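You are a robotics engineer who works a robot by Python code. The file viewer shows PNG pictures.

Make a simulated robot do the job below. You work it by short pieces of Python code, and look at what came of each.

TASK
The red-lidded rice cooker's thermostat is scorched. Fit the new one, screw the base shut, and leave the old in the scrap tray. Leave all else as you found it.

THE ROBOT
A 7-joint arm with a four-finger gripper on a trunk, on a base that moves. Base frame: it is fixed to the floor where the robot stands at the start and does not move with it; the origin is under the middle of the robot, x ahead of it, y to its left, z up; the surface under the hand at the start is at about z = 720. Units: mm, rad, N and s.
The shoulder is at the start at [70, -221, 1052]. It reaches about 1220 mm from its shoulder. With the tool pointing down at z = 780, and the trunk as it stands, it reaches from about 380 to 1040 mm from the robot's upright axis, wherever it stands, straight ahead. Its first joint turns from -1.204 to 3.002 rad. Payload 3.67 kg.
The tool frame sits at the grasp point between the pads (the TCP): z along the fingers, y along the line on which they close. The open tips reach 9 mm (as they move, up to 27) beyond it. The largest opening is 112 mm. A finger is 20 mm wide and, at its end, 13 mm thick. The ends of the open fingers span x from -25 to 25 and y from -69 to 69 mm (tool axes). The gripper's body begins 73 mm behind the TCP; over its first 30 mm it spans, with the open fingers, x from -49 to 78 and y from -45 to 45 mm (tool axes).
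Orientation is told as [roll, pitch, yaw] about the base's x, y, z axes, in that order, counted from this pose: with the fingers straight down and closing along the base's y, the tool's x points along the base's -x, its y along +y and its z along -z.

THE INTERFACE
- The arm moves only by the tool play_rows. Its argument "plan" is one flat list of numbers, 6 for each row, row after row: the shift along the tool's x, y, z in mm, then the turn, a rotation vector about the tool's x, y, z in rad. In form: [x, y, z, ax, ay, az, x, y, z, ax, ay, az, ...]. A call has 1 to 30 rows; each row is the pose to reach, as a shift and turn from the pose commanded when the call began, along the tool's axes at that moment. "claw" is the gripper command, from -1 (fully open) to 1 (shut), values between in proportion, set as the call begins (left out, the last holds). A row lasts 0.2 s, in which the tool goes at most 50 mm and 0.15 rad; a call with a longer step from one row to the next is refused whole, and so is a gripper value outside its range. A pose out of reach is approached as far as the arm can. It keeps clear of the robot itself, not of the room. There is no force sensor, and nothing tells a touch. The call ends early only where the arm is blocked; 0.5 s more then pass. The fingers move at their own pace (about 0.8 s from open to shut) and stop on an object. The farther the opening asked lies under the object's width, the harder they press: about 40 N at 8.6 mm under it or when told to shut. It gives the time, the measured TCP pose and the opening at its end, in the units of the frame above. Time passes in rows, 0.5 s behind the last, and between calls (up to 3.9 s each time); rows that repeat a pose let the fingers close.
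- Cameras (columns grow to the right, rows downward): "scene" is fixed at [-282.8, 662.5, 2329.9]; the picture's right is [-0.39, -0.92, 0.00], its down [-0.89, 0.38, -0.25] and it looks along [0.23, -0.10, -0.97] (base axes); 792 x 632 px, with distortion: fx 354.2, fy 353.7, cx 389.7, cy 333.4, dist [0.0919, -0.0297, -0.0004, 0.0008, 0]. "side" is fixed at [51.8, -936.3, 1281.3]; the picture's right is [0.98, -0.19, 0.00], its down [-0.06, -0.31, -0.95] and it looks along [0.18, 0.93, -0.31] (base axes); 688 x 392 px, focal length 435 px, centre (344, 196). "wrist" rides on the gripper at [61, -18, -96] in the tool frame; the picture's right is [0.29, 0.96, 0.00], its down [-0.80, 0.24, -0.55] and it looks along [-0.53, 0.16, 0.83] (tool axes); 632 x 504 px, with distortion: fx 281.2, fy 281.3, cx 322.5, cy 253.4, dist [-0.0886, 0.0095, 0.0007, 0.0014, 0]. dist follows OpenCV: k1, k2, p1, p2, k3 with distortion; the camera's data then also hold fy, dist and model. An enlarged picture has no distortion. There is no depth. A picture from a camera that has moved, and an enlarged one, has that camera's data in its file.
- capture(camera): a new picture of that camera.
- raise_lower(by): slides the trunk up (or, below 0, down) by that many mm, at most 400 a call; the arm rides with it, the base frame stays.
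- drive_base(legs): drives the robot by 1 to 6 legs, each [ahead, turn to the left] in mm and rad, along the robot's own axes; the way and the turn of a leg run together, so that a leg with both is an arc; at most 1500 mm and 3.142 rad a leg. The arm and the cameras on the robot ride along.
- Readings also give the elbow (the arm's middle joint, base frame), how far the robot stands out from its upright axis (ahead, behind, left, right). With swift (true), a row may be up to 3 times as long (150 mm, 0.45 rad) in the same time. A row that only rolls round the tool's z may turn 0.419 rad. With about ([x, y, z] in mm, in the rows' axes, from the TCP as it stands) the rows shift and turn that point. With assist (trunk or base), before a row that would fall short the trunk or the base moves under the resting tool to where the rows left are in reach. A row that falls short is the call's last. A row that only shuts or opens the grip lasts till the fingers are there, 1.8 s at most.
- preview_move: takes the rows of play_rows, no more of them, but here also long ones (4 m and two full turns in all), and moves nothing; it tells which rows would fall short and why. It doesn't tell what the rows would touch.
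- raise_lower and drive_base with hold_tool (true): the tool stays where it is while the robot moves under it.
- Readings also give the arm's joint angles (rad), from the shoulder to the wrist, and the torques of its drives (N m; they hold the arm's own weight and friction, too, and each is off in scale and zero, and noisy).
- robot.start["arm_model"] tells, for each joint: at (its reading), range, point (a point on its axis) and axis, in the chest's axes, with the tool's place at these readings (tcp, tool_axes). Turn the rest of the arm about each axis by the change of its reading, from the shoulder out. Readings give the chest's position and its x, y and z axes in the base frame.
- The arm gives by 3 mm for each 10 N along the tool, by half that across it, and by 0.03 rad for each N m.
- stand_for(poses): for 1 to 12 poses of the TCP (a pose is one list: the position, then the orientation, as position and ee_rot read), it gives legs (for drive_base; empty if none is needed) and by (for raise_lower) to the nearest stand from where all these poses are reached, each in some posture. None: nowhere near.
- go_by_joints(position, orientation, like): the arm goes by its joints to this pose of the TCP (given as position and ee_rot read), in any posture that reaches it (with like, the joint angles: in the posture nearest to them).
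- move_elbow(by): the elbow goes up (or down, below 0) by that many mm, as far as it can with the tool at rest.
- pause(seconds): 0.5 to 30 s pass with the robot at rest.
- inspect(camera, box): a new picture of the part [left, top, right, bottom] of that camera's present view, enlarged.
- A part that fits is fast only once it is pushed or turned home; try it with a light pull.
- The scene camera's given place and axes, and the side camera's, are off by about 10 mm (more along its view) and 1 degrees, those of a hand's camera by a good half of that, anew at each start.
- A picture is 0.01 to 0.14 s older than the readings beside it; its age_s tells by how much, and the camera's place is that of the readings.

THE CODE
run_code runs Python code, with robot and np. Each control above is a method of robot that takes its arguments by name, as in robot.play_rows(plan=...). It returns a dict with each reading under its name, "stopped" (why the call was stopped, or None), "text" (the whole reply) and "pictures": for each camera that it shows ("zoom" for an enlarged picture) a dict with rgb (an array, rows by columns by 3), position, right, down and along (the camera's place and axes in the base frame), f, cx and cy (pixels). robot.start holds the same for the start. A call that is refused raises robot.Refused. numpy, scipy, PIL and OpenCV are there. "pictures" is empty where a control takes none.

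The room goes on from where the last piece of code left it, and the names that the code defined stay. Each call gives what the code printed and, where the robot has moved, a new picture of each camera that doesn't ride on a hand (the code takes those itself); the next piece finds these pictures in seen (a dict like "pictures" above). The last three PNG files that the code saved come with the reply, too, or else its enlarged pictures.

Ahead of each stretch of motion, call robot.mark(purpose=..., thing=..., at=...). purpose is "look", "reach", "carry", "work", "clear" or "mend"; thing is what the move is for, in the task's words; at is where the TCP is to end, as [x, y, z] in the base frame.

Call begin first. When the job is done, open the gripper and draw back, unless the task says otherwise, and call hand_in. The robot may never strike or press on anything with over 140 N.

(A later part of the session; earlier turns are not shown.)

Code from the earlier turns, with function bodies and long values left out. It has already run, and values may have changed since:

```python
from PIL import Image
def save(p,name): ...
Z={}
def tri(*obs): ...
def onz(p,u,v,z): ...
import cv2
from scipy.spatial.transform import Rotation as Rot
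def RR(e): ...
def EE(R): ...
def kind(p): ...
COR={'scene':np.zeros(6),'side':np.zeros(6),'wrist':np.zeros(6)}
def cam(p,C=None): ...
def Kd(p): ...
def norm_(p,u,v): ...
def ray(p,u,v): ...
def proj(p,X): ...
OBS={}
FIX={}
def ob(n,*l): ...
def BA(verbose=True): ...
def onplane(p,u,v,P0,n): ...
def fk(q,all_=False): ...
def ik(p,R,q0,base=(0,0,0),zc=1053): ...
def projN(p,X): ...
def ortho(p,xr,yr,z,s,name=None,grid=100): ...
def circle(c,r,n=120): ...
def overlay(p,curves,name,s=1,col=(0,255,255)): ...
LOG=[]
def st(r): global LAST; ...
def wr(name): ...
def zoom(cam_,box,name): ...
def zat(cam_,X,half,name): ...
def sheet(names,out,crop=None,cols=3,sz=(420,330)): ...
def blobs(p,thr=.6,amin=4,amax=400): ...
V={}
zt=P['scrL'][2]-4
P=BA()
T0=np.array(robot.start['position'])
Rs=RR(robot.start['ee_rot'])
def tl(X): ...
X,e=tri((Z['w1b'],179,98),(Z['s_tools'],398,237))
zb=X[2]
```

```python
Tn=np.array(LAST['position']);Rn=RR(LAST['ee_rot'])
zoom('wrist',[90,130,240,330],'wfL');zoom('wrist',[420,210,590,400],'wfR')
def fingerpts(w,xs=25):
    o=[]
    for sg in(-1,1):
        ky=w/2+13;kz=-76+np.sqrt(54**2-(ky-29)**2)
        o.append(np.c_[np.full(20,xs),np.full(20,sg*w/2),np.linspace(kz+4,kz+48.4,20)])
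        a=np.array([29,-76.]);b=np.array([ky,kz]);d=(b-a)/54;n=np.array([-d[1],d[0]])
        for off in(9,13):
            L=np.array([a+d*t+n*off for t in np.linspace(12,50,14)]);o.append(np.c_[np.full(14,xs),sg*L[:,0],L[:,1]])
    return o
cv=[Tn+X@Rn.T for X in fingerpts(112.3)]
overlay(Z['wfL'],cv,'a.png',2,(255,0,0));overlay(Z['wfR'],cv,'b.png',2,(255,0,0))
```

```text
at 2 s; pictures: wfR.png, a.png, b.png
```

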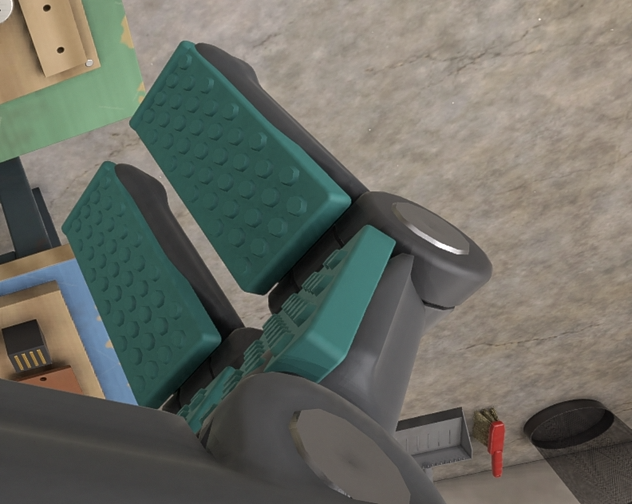

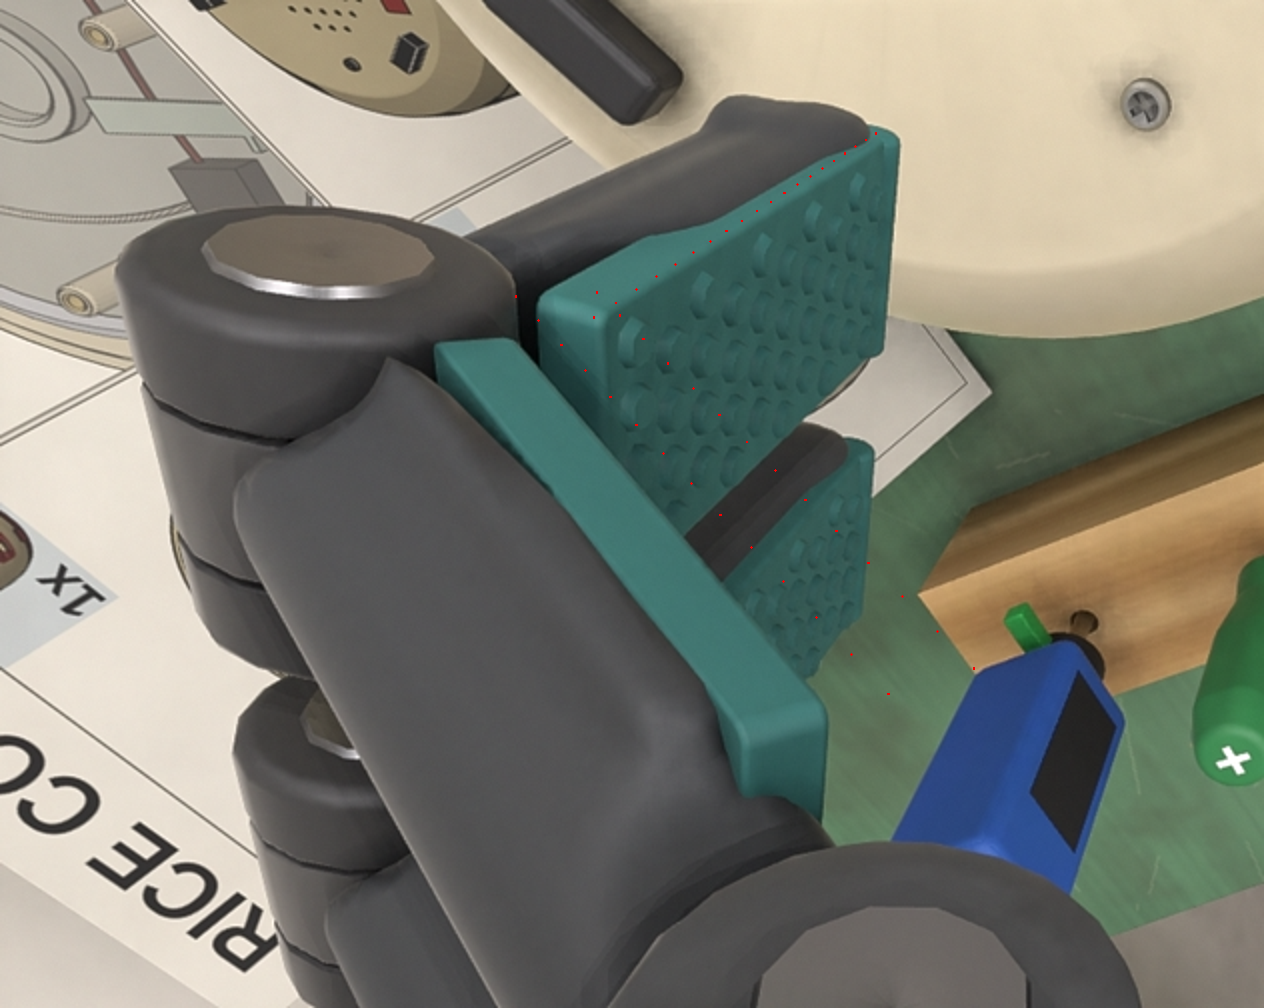

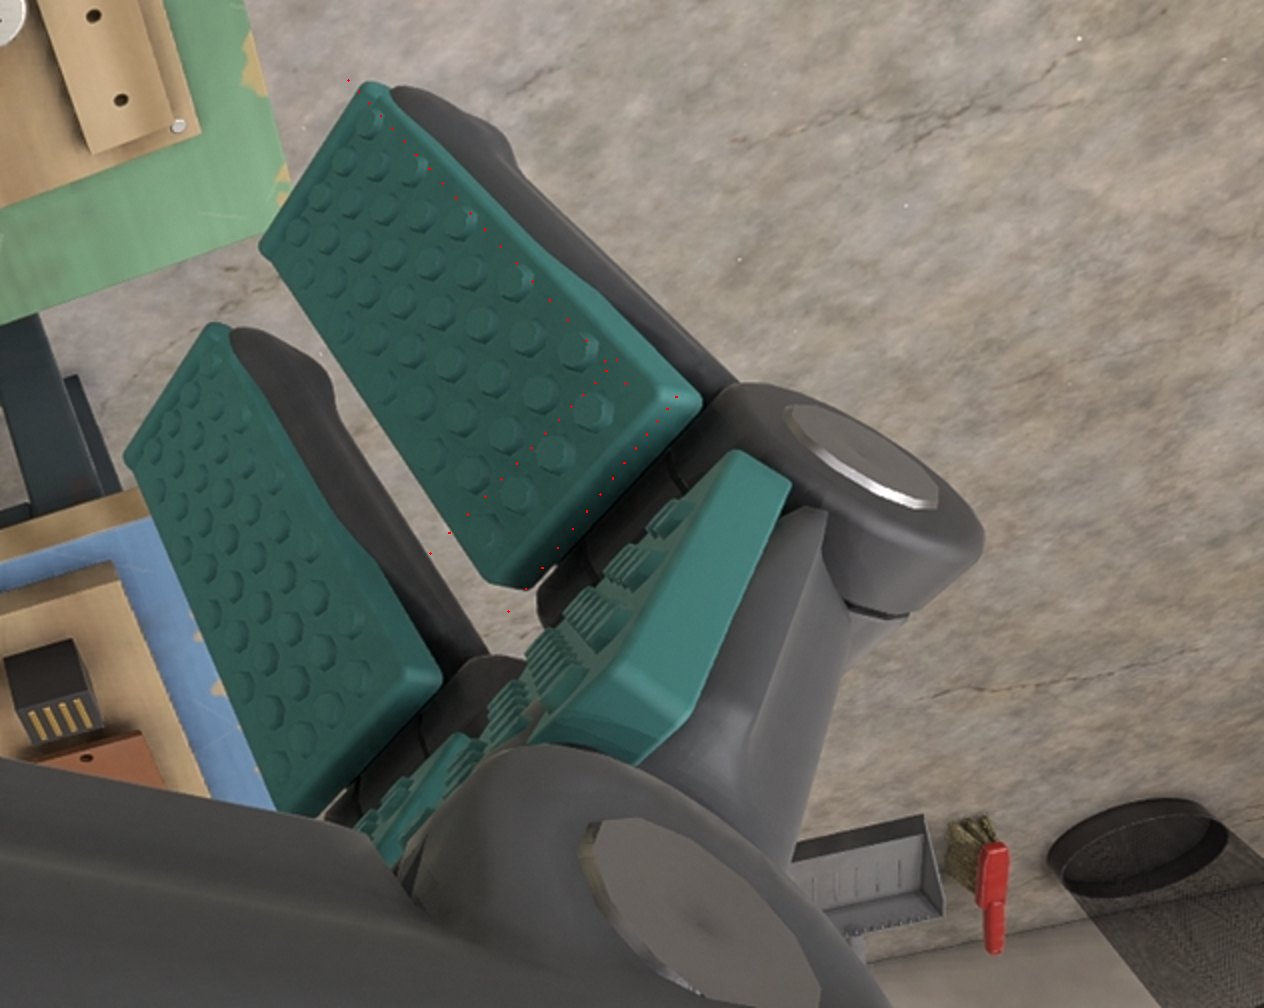

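```python
from scipy.interpolate import PchipInterpolator
for n,t,o in [('g1',(25,-56.5,9),('wfL',450,65,5)),('g2',(5,-56.5,9),('wfL',442,178,5)),('g3',(-5,-56.5,9),('wfL',437,221,5)),('g4',(25,56.5,9),('wfR',181,39,5)),('g5',(5,56.5,9),('wfR',128,123,5)),('g6',(-5,56.5,9),('wfR',104,160,5)),('g7',(-25,56.5,9),('wfR',61,229,5))]:
    FIX[n]=Tn+Rn@np.array(t);OBS[n]=[o]
P=BA(False);print({k:np.round(np.r_[np.degrees(v[:3]),v[3:]],2) for k,v in COR.items()});print({k:np.round(P[k],1) for k in['blue','green','scrL','scrF','scrB','hole0','hole1','hole2','new']})
CMD=[None,None]
def meas(): return np.array(LAST['position'],float),RR(LAST['ee_rot'])
def cl(w): return float(np.clip(1-2*w/112.3,-1,1))
def path(p0,Ra,wps,step=40,astep=.12,ease=True,rnd=25):
    # polyline with rounded corners; wps: list of (pos, euler or matrix or None)
    Ps=[np.array(p0,float)];Rs_=[Ra]
    for p,e in wps:
        Ps.append(np.array(p,float));Rs_.append(Rs_[-1] if e is None else (np.array(e) if np.ndim(e)==2 else RR(e)))
    rv=[np.zeros(3)]
    for a,b in zip(Rs_[:-1],Rs_[1:]): rv.append(Rot.from_matrix(b@a.T).as_rotvec())
    L=[max(np.linalg.norm(b-a)/step,np.linalg.norm(r)/astep,1e-3) for a,b,r in zip(Ps[:-1],Ps[1:],rv[1:])];S=np.r_[0,np.cumsum(L)]
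    def at(s):
        s=np.clip(s,0,S[-1]);i=min(np.searchsorted(S,s,'right')-1,len(L)-1);f=(s-S[i])/L[i]
        return Ps[i]+f*(Ps[i+1]-Ps[i]),Rot.from_rotvec(rv[i+1]*f).as_matrix()@Rs_[i]
    tot=S[-1]
    if ease and tot>1.5:
        n=int(np.ceil(tot+1.2));w=np.ones(n);w[0]=.55;w[-1]=.35
        if n>3:w[-2]=.75
        ss=np.cumsum(w)/w.sum()*tot
    else:
        n=max(1,int(np.ceil(tot-1e-6)));ss=np.arange(1,n+1)/n*tot
    out=[]
    for s in ss:
        p,R=at(s);h=min(rnd/step,s,tot-s)
        if h>0 and len(L)>1: p=np.mean([at(s+k*h)[0] for k in np.linspace(-1,1,5)],0)
        out.append((p,R))
    return out
def rows_(p0,Ra,poses):
    return [float(v) for p,R in poses for v in np.r_[Ra.T@(p-p0),Rot.from_matrix(Ra.T@R).as_rotvec()]]
def go(wps,claw=None,step=40,astep=.12,rebase=True,hold=0,pre=0,ease=True,rnd=25,preview=False,quiet=False,**kw):
    p0,Ra=meas() if (rebase or CMD[0] is None) else CMD
    ps=[(p0,Ra)]*pre+(path(p0,Ra,wps,step,astep,ease,rnd) if wps else []);ps=ps+[ps[-1] if ps else (p0,Ra)]*hold
    if preview:
        r=robot.preview_move(plan=rows_(p0,Ra,ps[:30]));print(len(ps),r['text']);return r
    while ps:
        ch,ps=ps[:30],ps[30:]
        a=dict(plan=rows_(p0,Ra,ch),**kw)
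        if claw is not None:a['claw']=claw
        r=robot.play_rows(**a);p0,Ra=ch[-1];CMD[:]=[p0,Ra]
        if quiet:
            global LAST;LAST=r;LOG.append(r)
        else: st(r)
        if r['stopped']: print(r['text']);break
    if not quiet: print('  meas-cmd',np.round(meas()[0]-CMD[0],1),np.round(Rot.from_matrix(meas()[1]@CMD[1].T).as_rotvec(),4))
    return r
YD=-0.175+np.pi/2
bx=np.array([907.5,361.7])
go([([*bx,1010],[0,0,YD]),([*bx,890],None)],preview=True)
robot.mark(purpose='reach',thing='power screwdriver',at=[*bx,890])
go([([bx[0]-25,bx[1]-12,1030],[0,0,YD]),([*bx,990],None)],claw=cl(70))
wr('w2');zat('wrist',[*bx,900],110,'w2b');zat('side',[*bx,965],22,'d_2');zat('scene',[*bx,930],25,'s_2')
```

```text
{'scene': array([  0.64,  -0.84,  -0.63,   0.14, -14.05,  -5.5 ]), 'side': array([-0.29, -0.14, -0.44,  2.  ,  2.95, 10.95]), 'wrist': array([ 0.53, -0.  , -0.07, -3.37,  4.07, -8.12])}
{'blue': array([909.2, 359.4, 946.2]), 'green': array([827.7, 372.1, 916.5]), 'scrL': array([726.5, 214.1, 957.6]), 'scrF': array([645. , 122.8, 957.6]), 'scrB': array([769.1,  85.1, 957. ]), 'hole0': array([640.8, 500.7, 736.4]), 'hole1': array([636.3, 461.1, 736.2]), 'hole2': array([631.4, 421.5, 736.2]), 'new': array([670.4, 431. , 758.2])}
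11 every row is in reach
t 4.7 pos [908.4, 362.6, 989.5] rot [0.002, 0.0, 1.392] grip 69.8 stopped None
  q [2.316, 0.236, 0.152, 1.175, -0.295, -1.169, -0.623] tau [48.14, -9.68, 5.28, -16.59, -0.16, 0.29, 0.01] chest [1.9, -0.6, 1053.2]
  meas-cmd [ 0.9  0.9 -0.5] [ 0.0004  0.002  -0.0038]
at 5 s; pictures: scene, side, w2b.png, d_2.png, s_2.png
```

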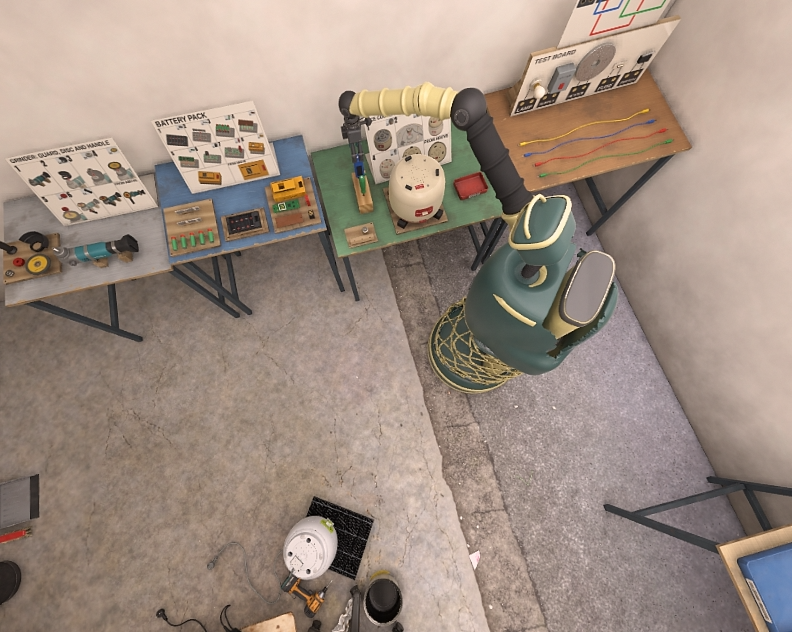

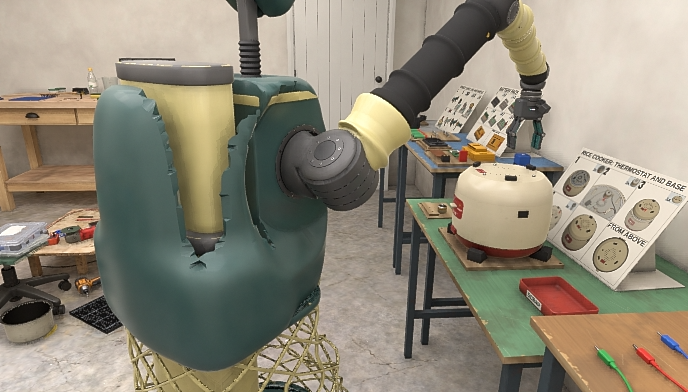

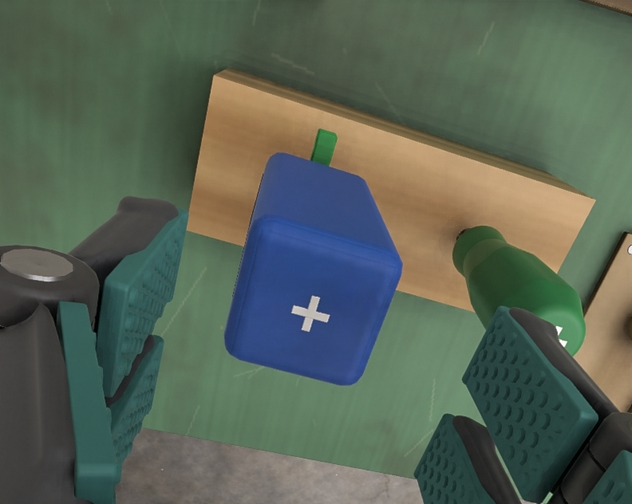

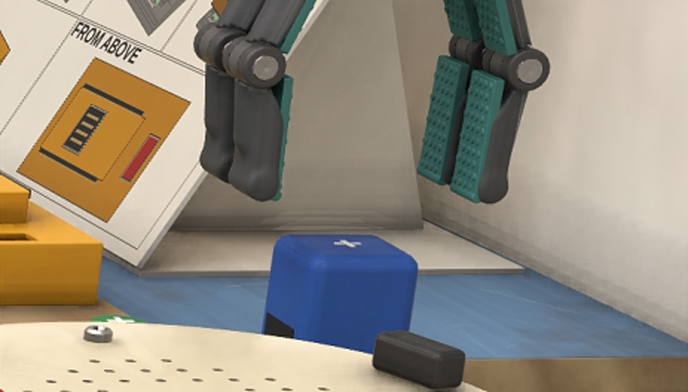

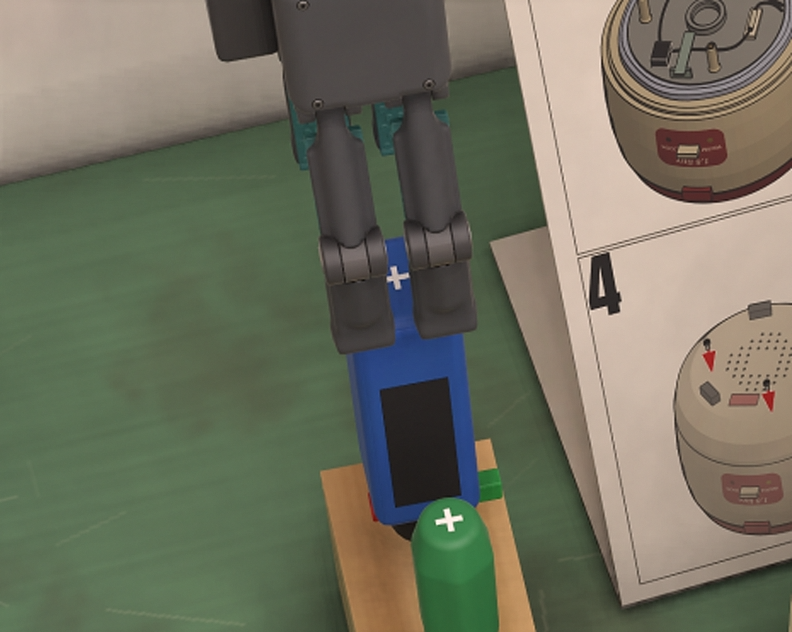

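```python
ob('blue',('w2b',310.5,314,2))
OBS['blkBR']=[('w1b',179,98,2),('s_tools',398,237,2),('w2b',214,75,2)]
OBS['blkFR']=[('s_tools',456,495,2),('w2b',596,200,2)]
P=BA(False);print({k:np.round(np.r_[np.degrees(v[:3]),v[3:]],2) for k,v in COR.items()});print({k:np.round(P[k],1) for k in['blue','blkBR','blkFR','scrL','scrF','scrB','hole0','hole1','hole2','new']})
W=Z['w2b'];z=P['blue'][2]
c_=[onz(W,*uv,z) for uv in[(292,310),(329,318),(315,296),(306,331)]];print(c_)
print(np.arctan2(*(c_[0]-c_[1])[1::-1]),np.arctan2(*(c_[3]-c_[2])[1::-1])-np.pi/2)
e=[onz(W,*uv,z-3) for uv in[(240,359),(338,384),(364,372),(400,275)]];print(e,np.arctan2(*(e[0]-e[1])[1::-1]),np.arctan2(*(e[2]-e[3])[1::-1])-np.pi/2)
print('blk',np.arctan2(*(P['blkBR']-P['blkFR'])[1::-1]), 'hole',onz(Z['w1b'],354,129,P['blkBR'][2]))
for a,b,c in [((292,108),(487,500),(318,129)),((269,131),(486,465),(317,133))]: print(tri((Z['w1b'],*a),(Z['s_blue'],*b)))
```

```text
{'scene': array([  0.67,  -0.94,  -0.65,   2.83, -12.36,  -6.75]), 'side': array([-0.27, -0.13, -0.5 ,  1.57,  3.8 , 10.2 ]), 'wrist': array([ 0.45, -0.02, -0.1 , -3.25,  3.93, -8.07])}
{'blue': array([909.6, 360. , 946.2]), 'blkBR': array([955.1, 318.6, 789.6]), 'blkFR': array([768.7, 350.9, 789.9]), 'scrL': array([726.7, 214.4, 957.5]), 'scrF': array([645.1, 123. , 957.4]), 'scrB': array([769.3,  85.3, 956.9]), 'hole0': array([641.1, 501.4, 736. ]), 'hole1': array([636.6, 461.8, 735.7]), 'hole2': array([631.7, 422.2, 735.7]), 'new': array([670.7, 431.7, 757.8])}
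[array([914.6, 359.5, 946.2]), array([904.7, 360.6, 946.2]), array([909.1, 355. , 946.2]), array([910.3, 365. , 946.2])]
-0.11065722117389817 -0.11942892601833166
[array([927.5, 376.9, 943.2]), array([899. , 381.8, 943.2]), array([892.2, 377.1, 943.2]), array([887.7, 348. , 943.2])] -0.17026517625725546 -0.15342392157884488
blk -0.1715438214793478 hole [909.9 362.2 789.6]
(array([901.8, 331.6, 823.5]), [0.0, 0.0])
(array([905.5, 329.9, 835.5]), [0.8, 0.8])
at 5 s; pictures: none, as the robot has not moved
```

```python
YD=1.405;bx=np.array([909.6,360.7])
robot.mark(purpose='reach',thing='power screwdriver',at=[*bx,890])
go([([*bx,890],[0,0,YD])],step=35)
print(LAST['position'])
go([],claw=1,hold=1)
GRAB=meas()
wr('w3');zat('scene',[*bx,870],28,'s_3');zat('side',[*bx,965],22,'d_3')
```

```text
t 6.2 pos [909.5, 362.0, 888.1] rot [-0.003, 0.006, 1.408] grip 69.8 stopped None
  q [2.224, 0.237, 0.141, 1.223, -0.309, -1.025, -0.628] tau [49.78, -8.27, 5.51, -15.54, 0.0, 0.3, 0.01] chest [2.1, -0.6, 1053.2]
  meas-cmd [-0.1  1.3 -1.9] [-0.0064 -0.002   0.003 ]
[909.5, 362.0, 888.1]
t 7.0 pos [909.6, 362.5, 890.2] rot [0.0, 0.006, 1.407] grip 41.9 stopped None
  q [2.222, 0.241, 0.143, 1.22, -0.307, -1.031, -0.63] tau [48.78, -8.43, 5.68, -14.9, -0.07, 0.44, -0.07] chest [2.0, -0.6, 1053.2]
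  meas-cmd [0.1 0.5 2.1] [ 0.0005  0.003  -0.001 ]
at 7 s; pictures: scene, side, w3.png, s_3.png, d_3.png
```

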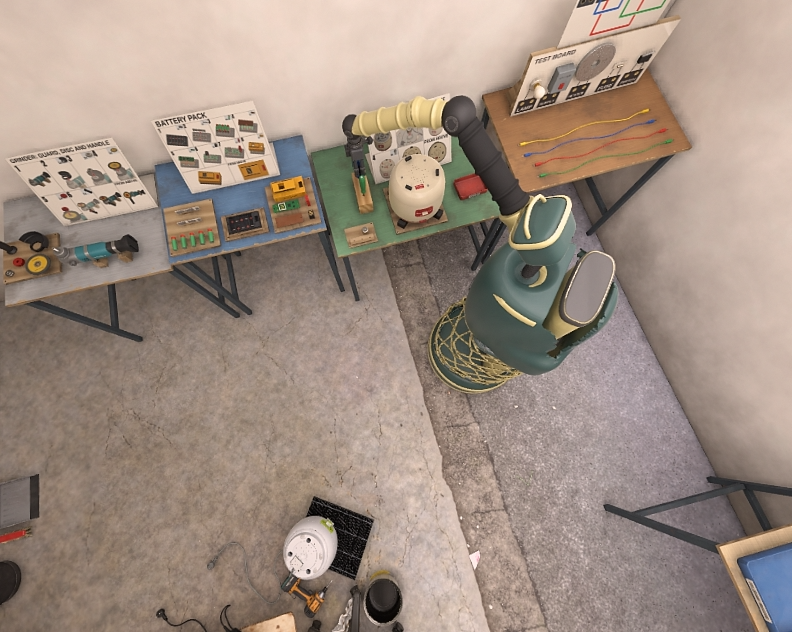

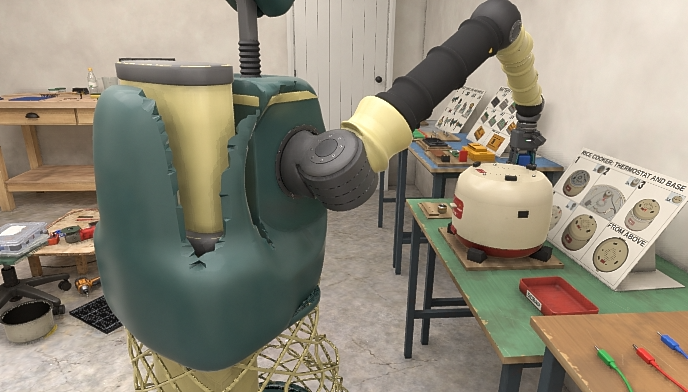

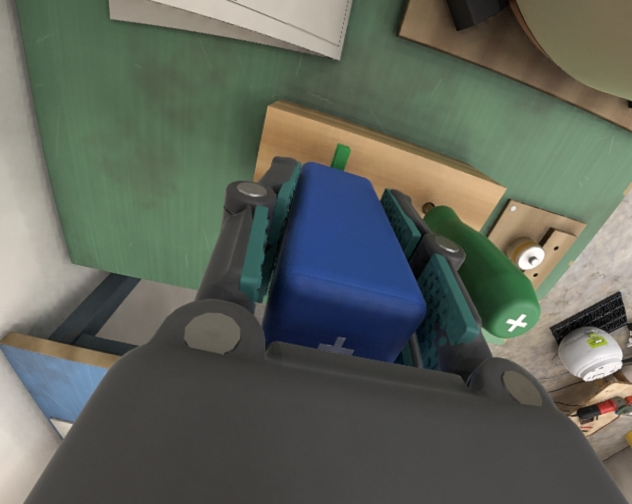

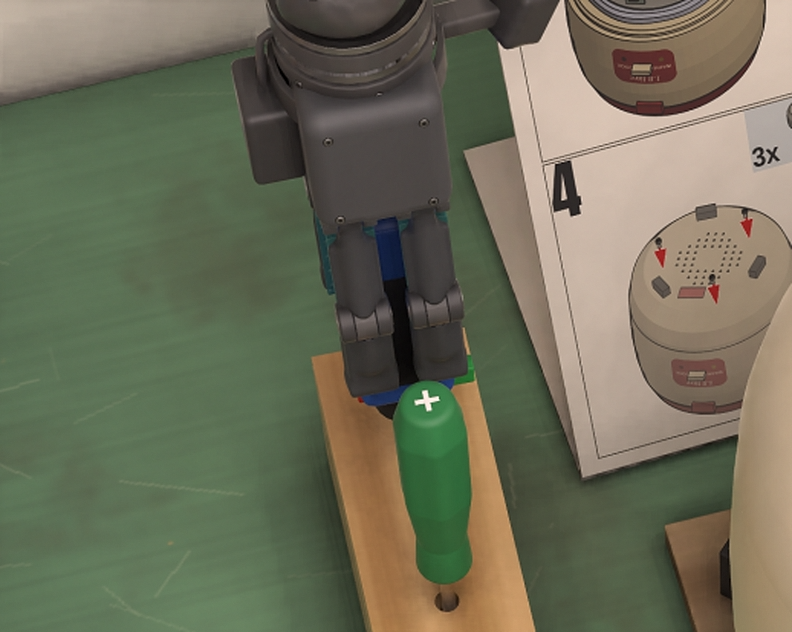

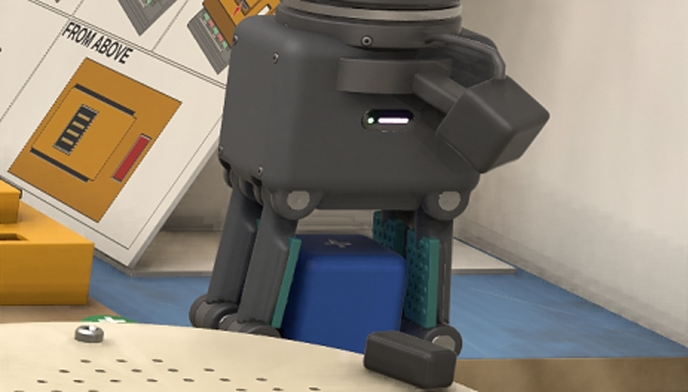

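```python
robot.mark(purpose='carry',thing='power screwdriver',at=[909.6,362.5,1160])
r=robot.raise_lower(by=270);st(r)
T,R=meas()
wr('w4');zat('scene',T+[0,0,-100],22,'s_4');zat('side',T+[0,0,-100],32,'d_4')
```

```text
t 10.8 pos [909.9, 360.6, 1158.7] rot [0.0, 0.006, 1.407] grip 41.9 stopped None
  q [2.224, 0.248, 0.154, 1.222, -0.323, -1.033, -0.621] tau [51.78, -9.26, 6.48, -17.02, -0.11, 0.18, 0.0] chest [0.3, 1.1, 1319.2]
at 11 s; pictures: scene, side, w4.png, s_4.png, d_4.png
```

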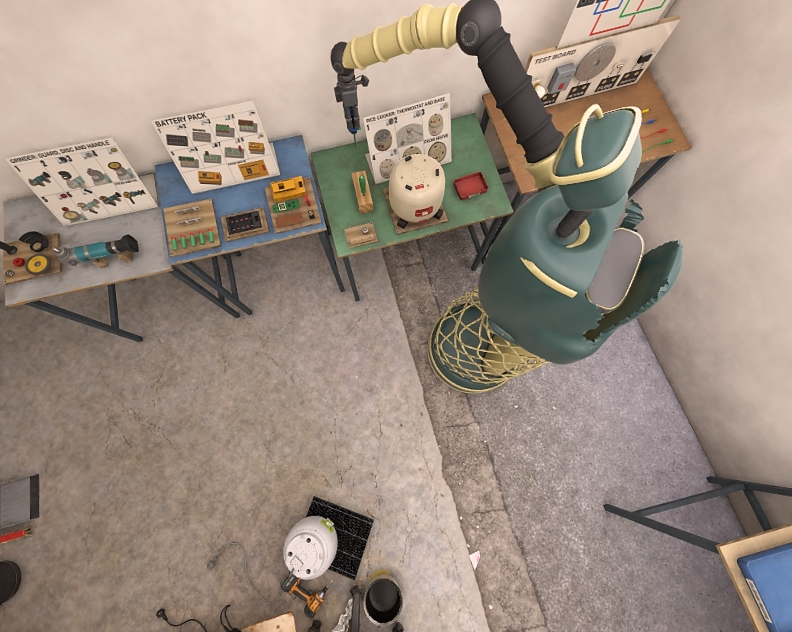

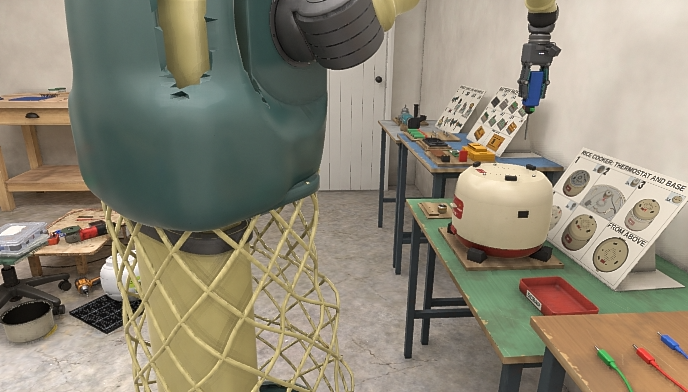

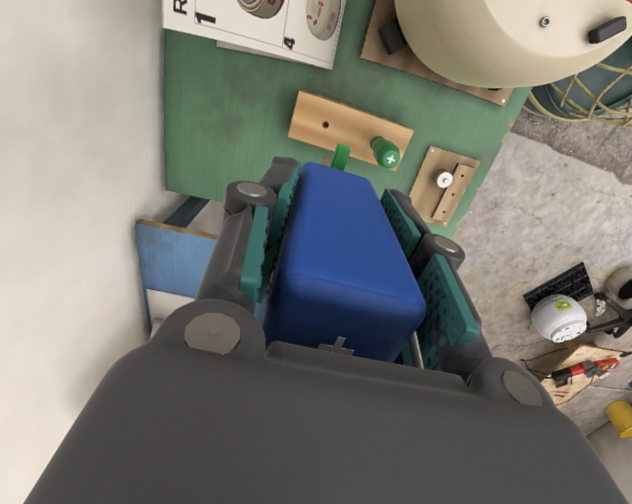

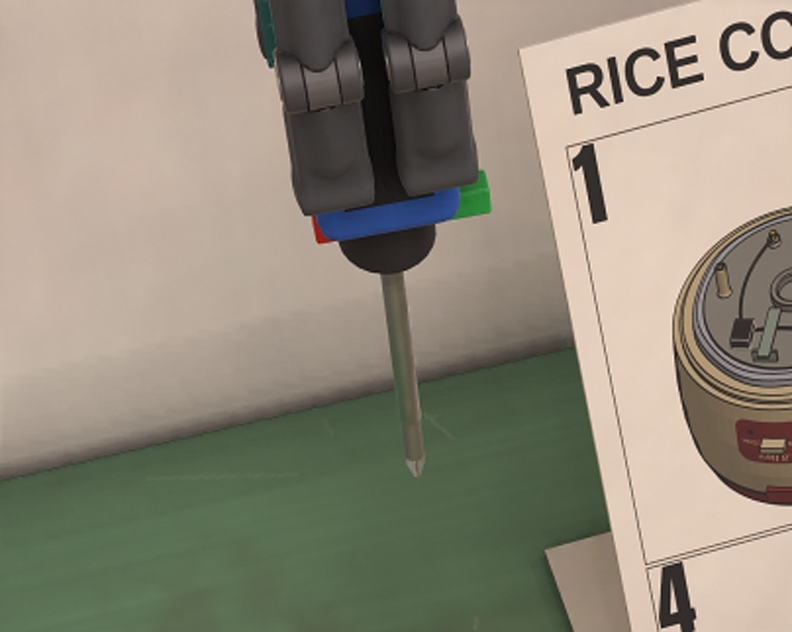

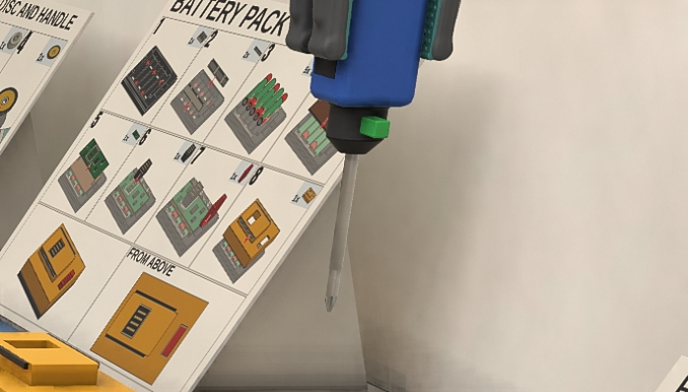

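```python
tip,e=tri((Z['s_4'],417,477),(Z['d_4'],329,312));print(tip,e,R.T@(tip-T))
def axis_from(p1,a1,b1,p2,a2,b2):
    n1=np.cross(ray(p1,*a1)[1],ray(p1,*b1)[1]);n2=np.cross(ray(p2,*a2)[1],ray(p2,*b2)[1]);d=np.cross(n1,n2);d/=np.linalg.norm(d);return d*np.sign(-d[2])
d=axis_from(Z['s_4'],(393,278),(414,455),Z['d_4'],(351.5,157),(331.5,295));print(d,R.T@d)
zat('scene',tip+[0,0,35],10,'s_4t');zat('side',tip+[0,0,35],16,'d_4t');zat('wrist',tip,25,'w4t')
print(proj(Z['w4t'],tip))
```

```text
[910.7 360.6 994.2] [0.3, 0.3] [ -1.11744364  -0.78929228 164.4962563 ]
[ 0.00558571  0.01329465 -0.99989602] [-0.02002663 -0.00334305  0.99979386]
[318.2 254.1]
at 11 s; pictures: s_4t.png, d_4t.png, w4t.png
```

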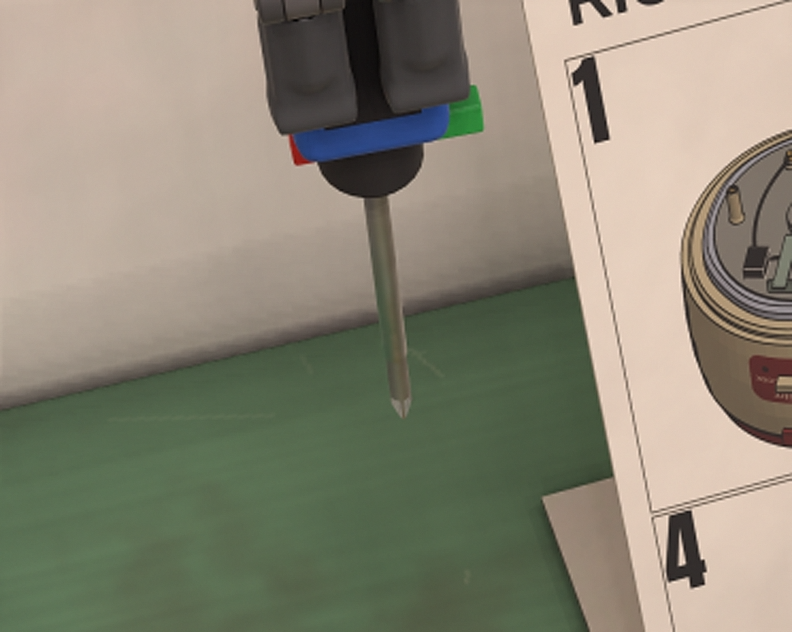

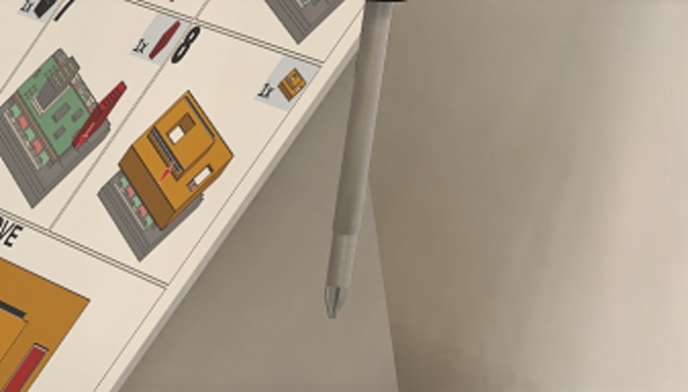

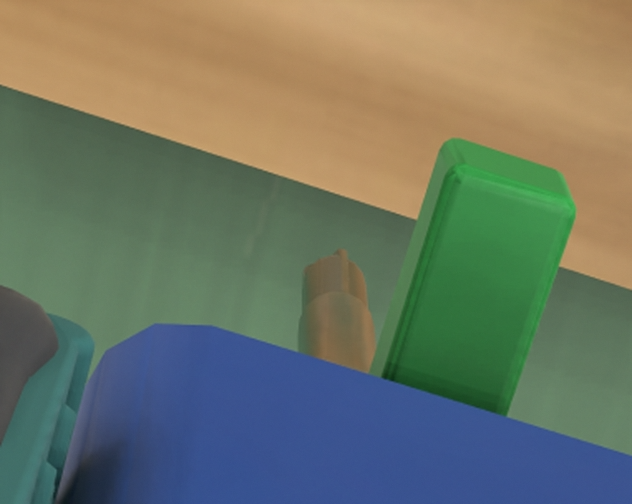

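```python
tipL=np.array([-1.1,0.0,164.5]);axL=np.array([-0.017,-0.001,1.]);axL/=np.linalg.norm(axL)
def Rdrv(yaw):
    R=RR([0,0,yaw]);a=R@axL;v=np.cross(a,[0,0,-1.]);return Rot.from_rotvec(v).as_matrix()@R
def tw(tip,yaw=None):
    R=Rdrv(YD if yaw is None else yaw);return (np.array(tip,float)-R@tipL,R)
def tipnow(): T,R=meas();return T+R@tipL
sL=P['scrL'].copy();sF=P['scrF'].copy();sB=P['scrB'].copy()
robot.mark(purpose='carry',thing='power screwdriver to the left screw',at=list(tw(sL+[0,0,6])[0]))
go([tw(sL+[12,10,30]),tw(sL+[0,0,6])])
print(tipnow())
def look3(X,n,dz=5):
    X=np.array(X,float)+[0,0,dz]
    zat('scene',X,8,'s_'+n);zat('side',X,8,'d_'+n);zat('wrist',X,22,'w_'+n)
look3(sL,'5')
for k in 'sdw': print(k,proj(Z[k+'_5'],tipnow()),proj(Z[k+'_5'],sL),Z[k+'_5']['f'])
```

```text
t 13.3 pos [726.4, 217.5, 1127.3] rot [0.002, 0.017, 1.411] grip 41.9 stopped None
  q [2.546, 0.255, 0.014, 1.93, -0.389, -0.651, -0.504] tau [38.54, -12.07, 5.95, -12.29, -0.02, 0.15, 0.0] chest [0.1, 1.0, 1319.2]
  meas-cmd [-0.7  1.5 -0.7] [0.0002 0.001  0.006 ]
[725.80524659 215.87744498 962.80539953]
s [389.6 325.1] [392.9 333.6] 5659.4
d [337.9 197.1] [343.  226.8] 6962.4
w [326.6 273.9] [318.  240.2] 3103.3
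at 13 s; pictures: scene, side, s_5.png, d_5.png, w_5.png
```

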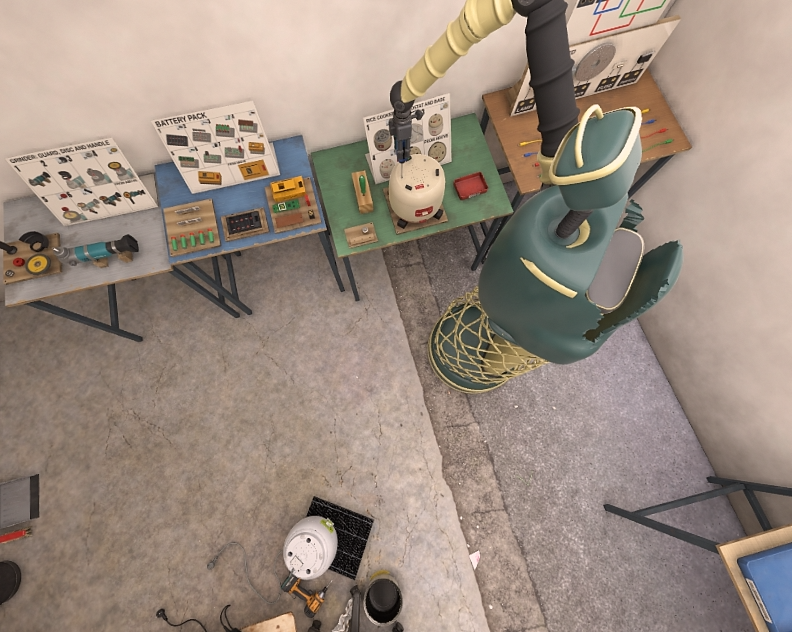

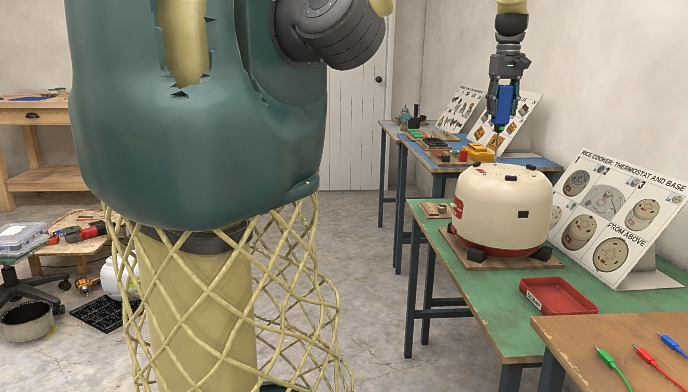

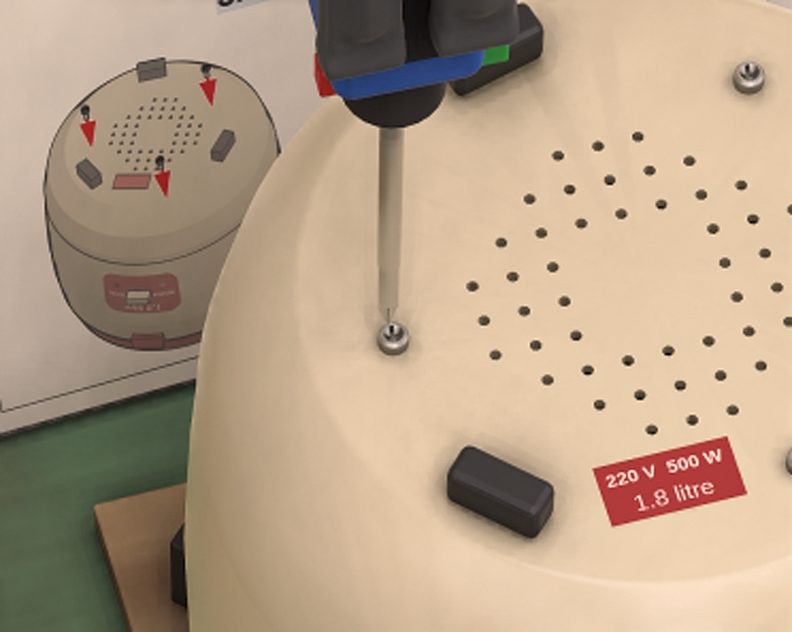

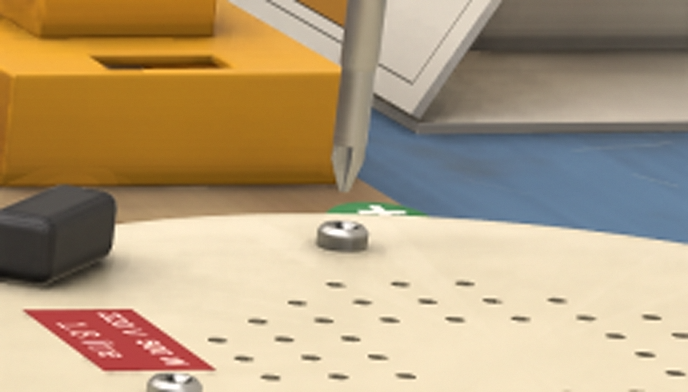

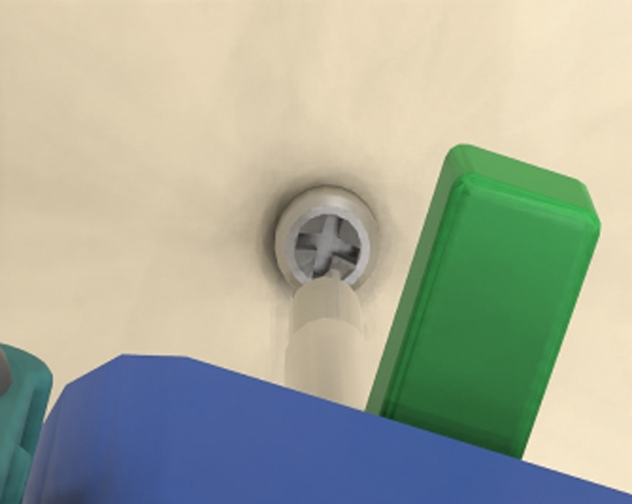

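```python
a=tri((Z['s_5'],389,323),(Z['d_5'],344.5,192));b=tri((Z['s_5'],393,333),(Z['d_5'],343,226));print(a,b,a[0]-b[0])
a2=tri((Z['w_5'],330,279),(Z['d_5'],344.5,192));b2=tri((Z['w_5'],328,247),(Z['d_5'],343,226));print(a2,b2,a2[0]-b2[0])
d=axis_from(Z['s_5'],(392,130),(389,300),Z['d_5'],(365.5,5),(351,140));print(d)
T,R=meas();print(R.T@(a[0]-T),R.T@(a2[0]-T),R.T@d)
```

```text
(array([726.5, 215.8, 963.5]), [0.5, 0.5]) (array([726.7, 214.4, 957.7]), [0.0, 0.0]) [-0.2  1.4  5.8]
(array([726.1, 215.6, 964. ]), [0.7, 0.7]) (array([726.2, 214.5, 957.8]), [0.5, 0.5]) [-0.1  1.1  6.2]
[ 0.00873651 -0.01100073 -0.99990132]
[ -1.1222763   -0.69683332 163.80352536] [ -0.85271564  -0.33276261 163.30876322] [-0.00752843 -0.01237542  0.99989508]
at 13 s; pictures: none, as the robot has not moved
```

```python
tipL=np.array([-1.0,-0.5,163.7])
def rel(ds,step=5,hold=0,rebase=False,**kw):
    p0,Ra=meas() if rebase else CMD
    return go([(p0+np.array(d,float),Ra) for d in ds],step=step,hold=hold,rebase=rebase,rnd=0,ease=False,**kw)
robot.mark(purpose='work',thing='left screw',at=list(meas()[0]+[0.15,-1.25,-12]))
rel([[.15,-1.25,-3],[.15,-1.25,-12]],step=3,hold=2,rebase=True)
print(tipnow())
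look3(sL,'6')
```

```text
t 14.8 pos [727.2, 217.3, 1118.2] rot [0.007, 0.02, 1.409] grip 41.9 stopped None
  q [2.529, 0.258, 0.012, 1.927, -0.391, -0.642, -0.508] tau [34.08, -10.41, 4.61, -11.1, -0.3, 0.66, -0.07] chest [-0.9, -1.1, 1319.5]
  meas-cmd [0.7 1.1 2.9] [-0.0022  0.0054 -0.0021]
[726.19621582 215.15977704 954.5132508 ]
at 17 s; pictures: scene, side, s_6.png, d_6.png, w_6.png
```

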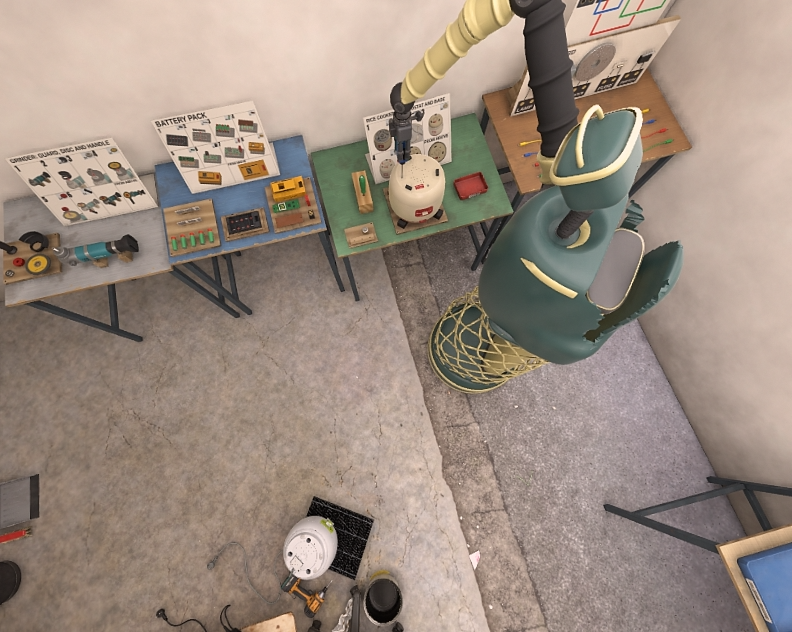

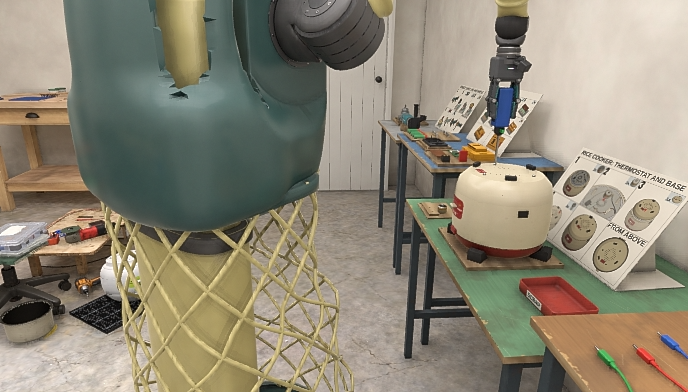

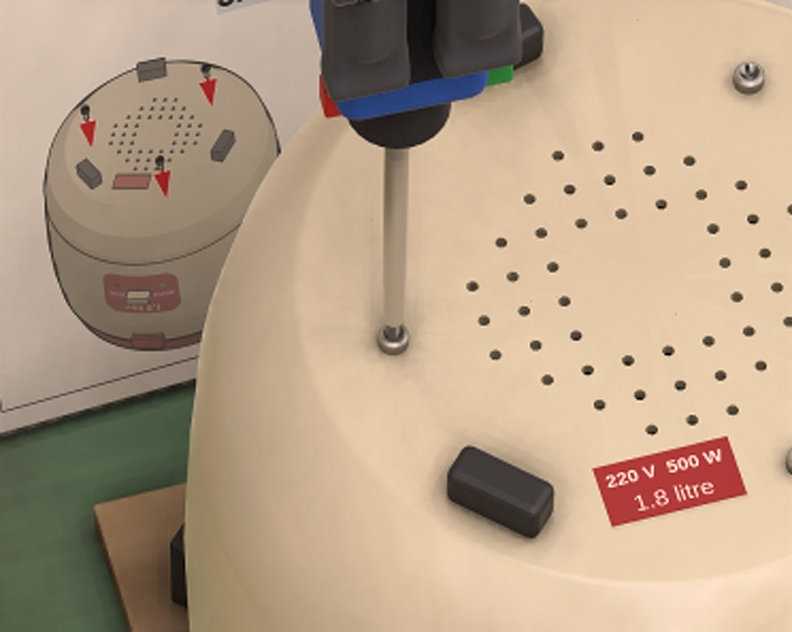

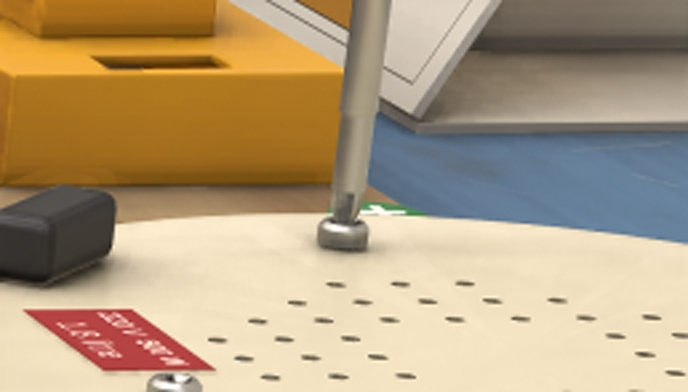

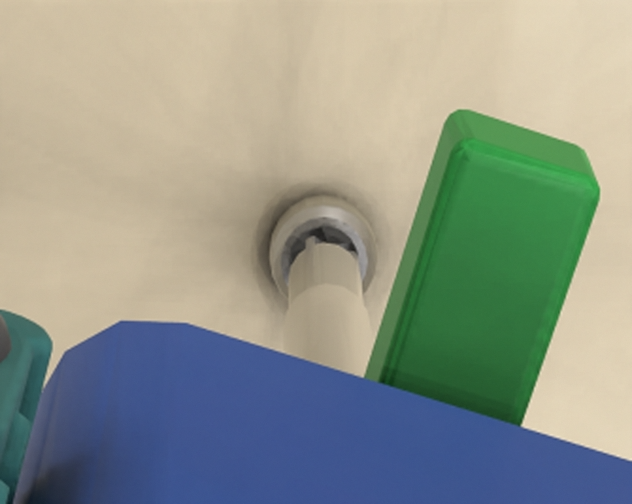

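```python
for i in range(3):
    r=robot.pause(seconds=0.5);st(r)
    zat('wrist',sL,22,'wp%d'%i);zat('side',sL+[0,0,5],8,'dp%d'%i)
sheet(['wp0','wp1','wp2','dp0','dp1','dp2'],'a.png',sz=(300,260))
import os
for i in range(3): os.remove('wp%d.png'%i);os.remove('dp%d.png'%i)
```

```text
t 21.6 pos [726.3, 218.2, 1124.1] rot [0.001, 0.018, 1.408] grip 41.9 stopped None
  q [2.536, 0.258, 0.014, 1.927, -0.389, -0.648, -0.508] tau [27.92, -10.42, 3.9, -8.24, -0.02, 0.94, -0.02] chest [-0.5, -2.2, 1320.0]
t 23.8 pos [726.3, 218.2, 1124.1] rot [0.001, 0.018, 1.408] grip 41.9 stopped None
  q [2.536, 0.258, 0.014, 1.927, -0.389, -0.648, -0.508] tau [28.25, -9.96, 3.97, -7.78, -0.02, 1.02, -0.04] chest [-0.5, -2.3, 1320.0]
t 26.0 pos [726.3, 218.2, 1124.1] rot [0.001, 0.018, 1.408] grip 41.9 stopped None
  q [2.536, 0.26, 0.014, 1.927, -0.389, -0.648, -0.508] tau [28.25, -10.25, 3.87, -7.63, -0.09, 1.13, -0.03] chest [-0.5, -2.2, 1320.0]
at 27 s; pictures: scene, side, a.png
```

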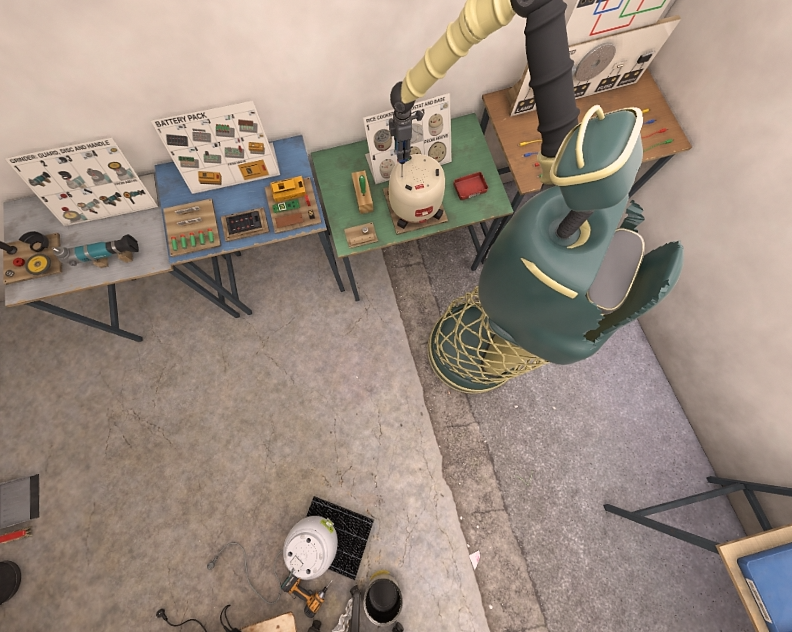

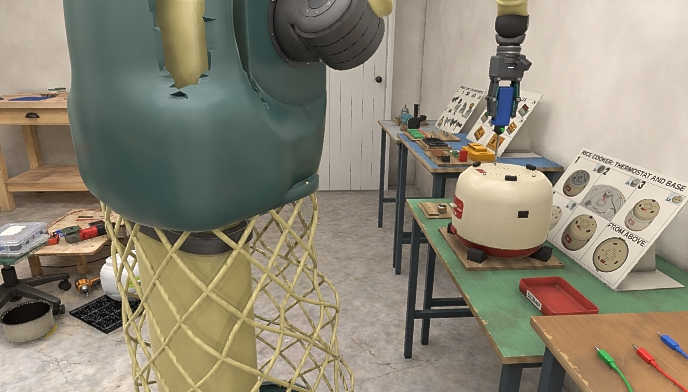

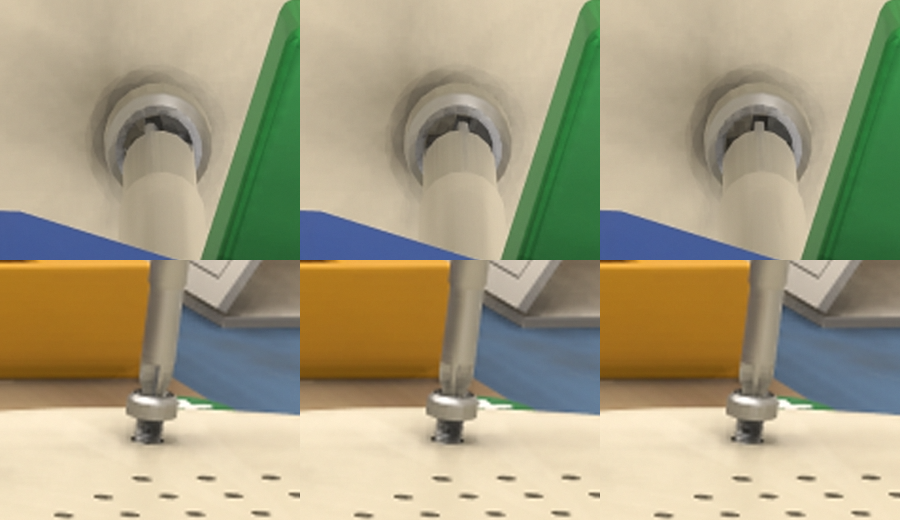

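```python
robot.mark(purpose='carry',thing='left screw',at=list(CMD[0]+[0,0,45]))
rel([[0,0,10],[0,0,22]],step=6) if False else None
p0,Ra=CMD
go([(p0+[0,0,45],Ra)],step=10,rebase=False)
print(tipnow())
look3(tipnow()+[0,0,-15],'7')
```

```text
t 29.1 pos [727.0, 216.3, 1161.4] rot [0.004, 0.012, 1.41] grip 41.9 stopped None
  q [2.599, 0.264, 0.016, 1.929, -0.379, -0.703, -0.517] tau [36.94, -11.51, 5.62, -13.27, -0.03, 0.09, 0.02] chest [1.8, -0.4, 1320.2]
  meas-cmd [0.5 0.1 1.1] [ 0.0053  0.0012 -0.001 ]
[726.69278478 215.37279246 997.6990962 ]
at 29 s; pictures: scene, side, s_7.png, d_7.png, w_7.png
```

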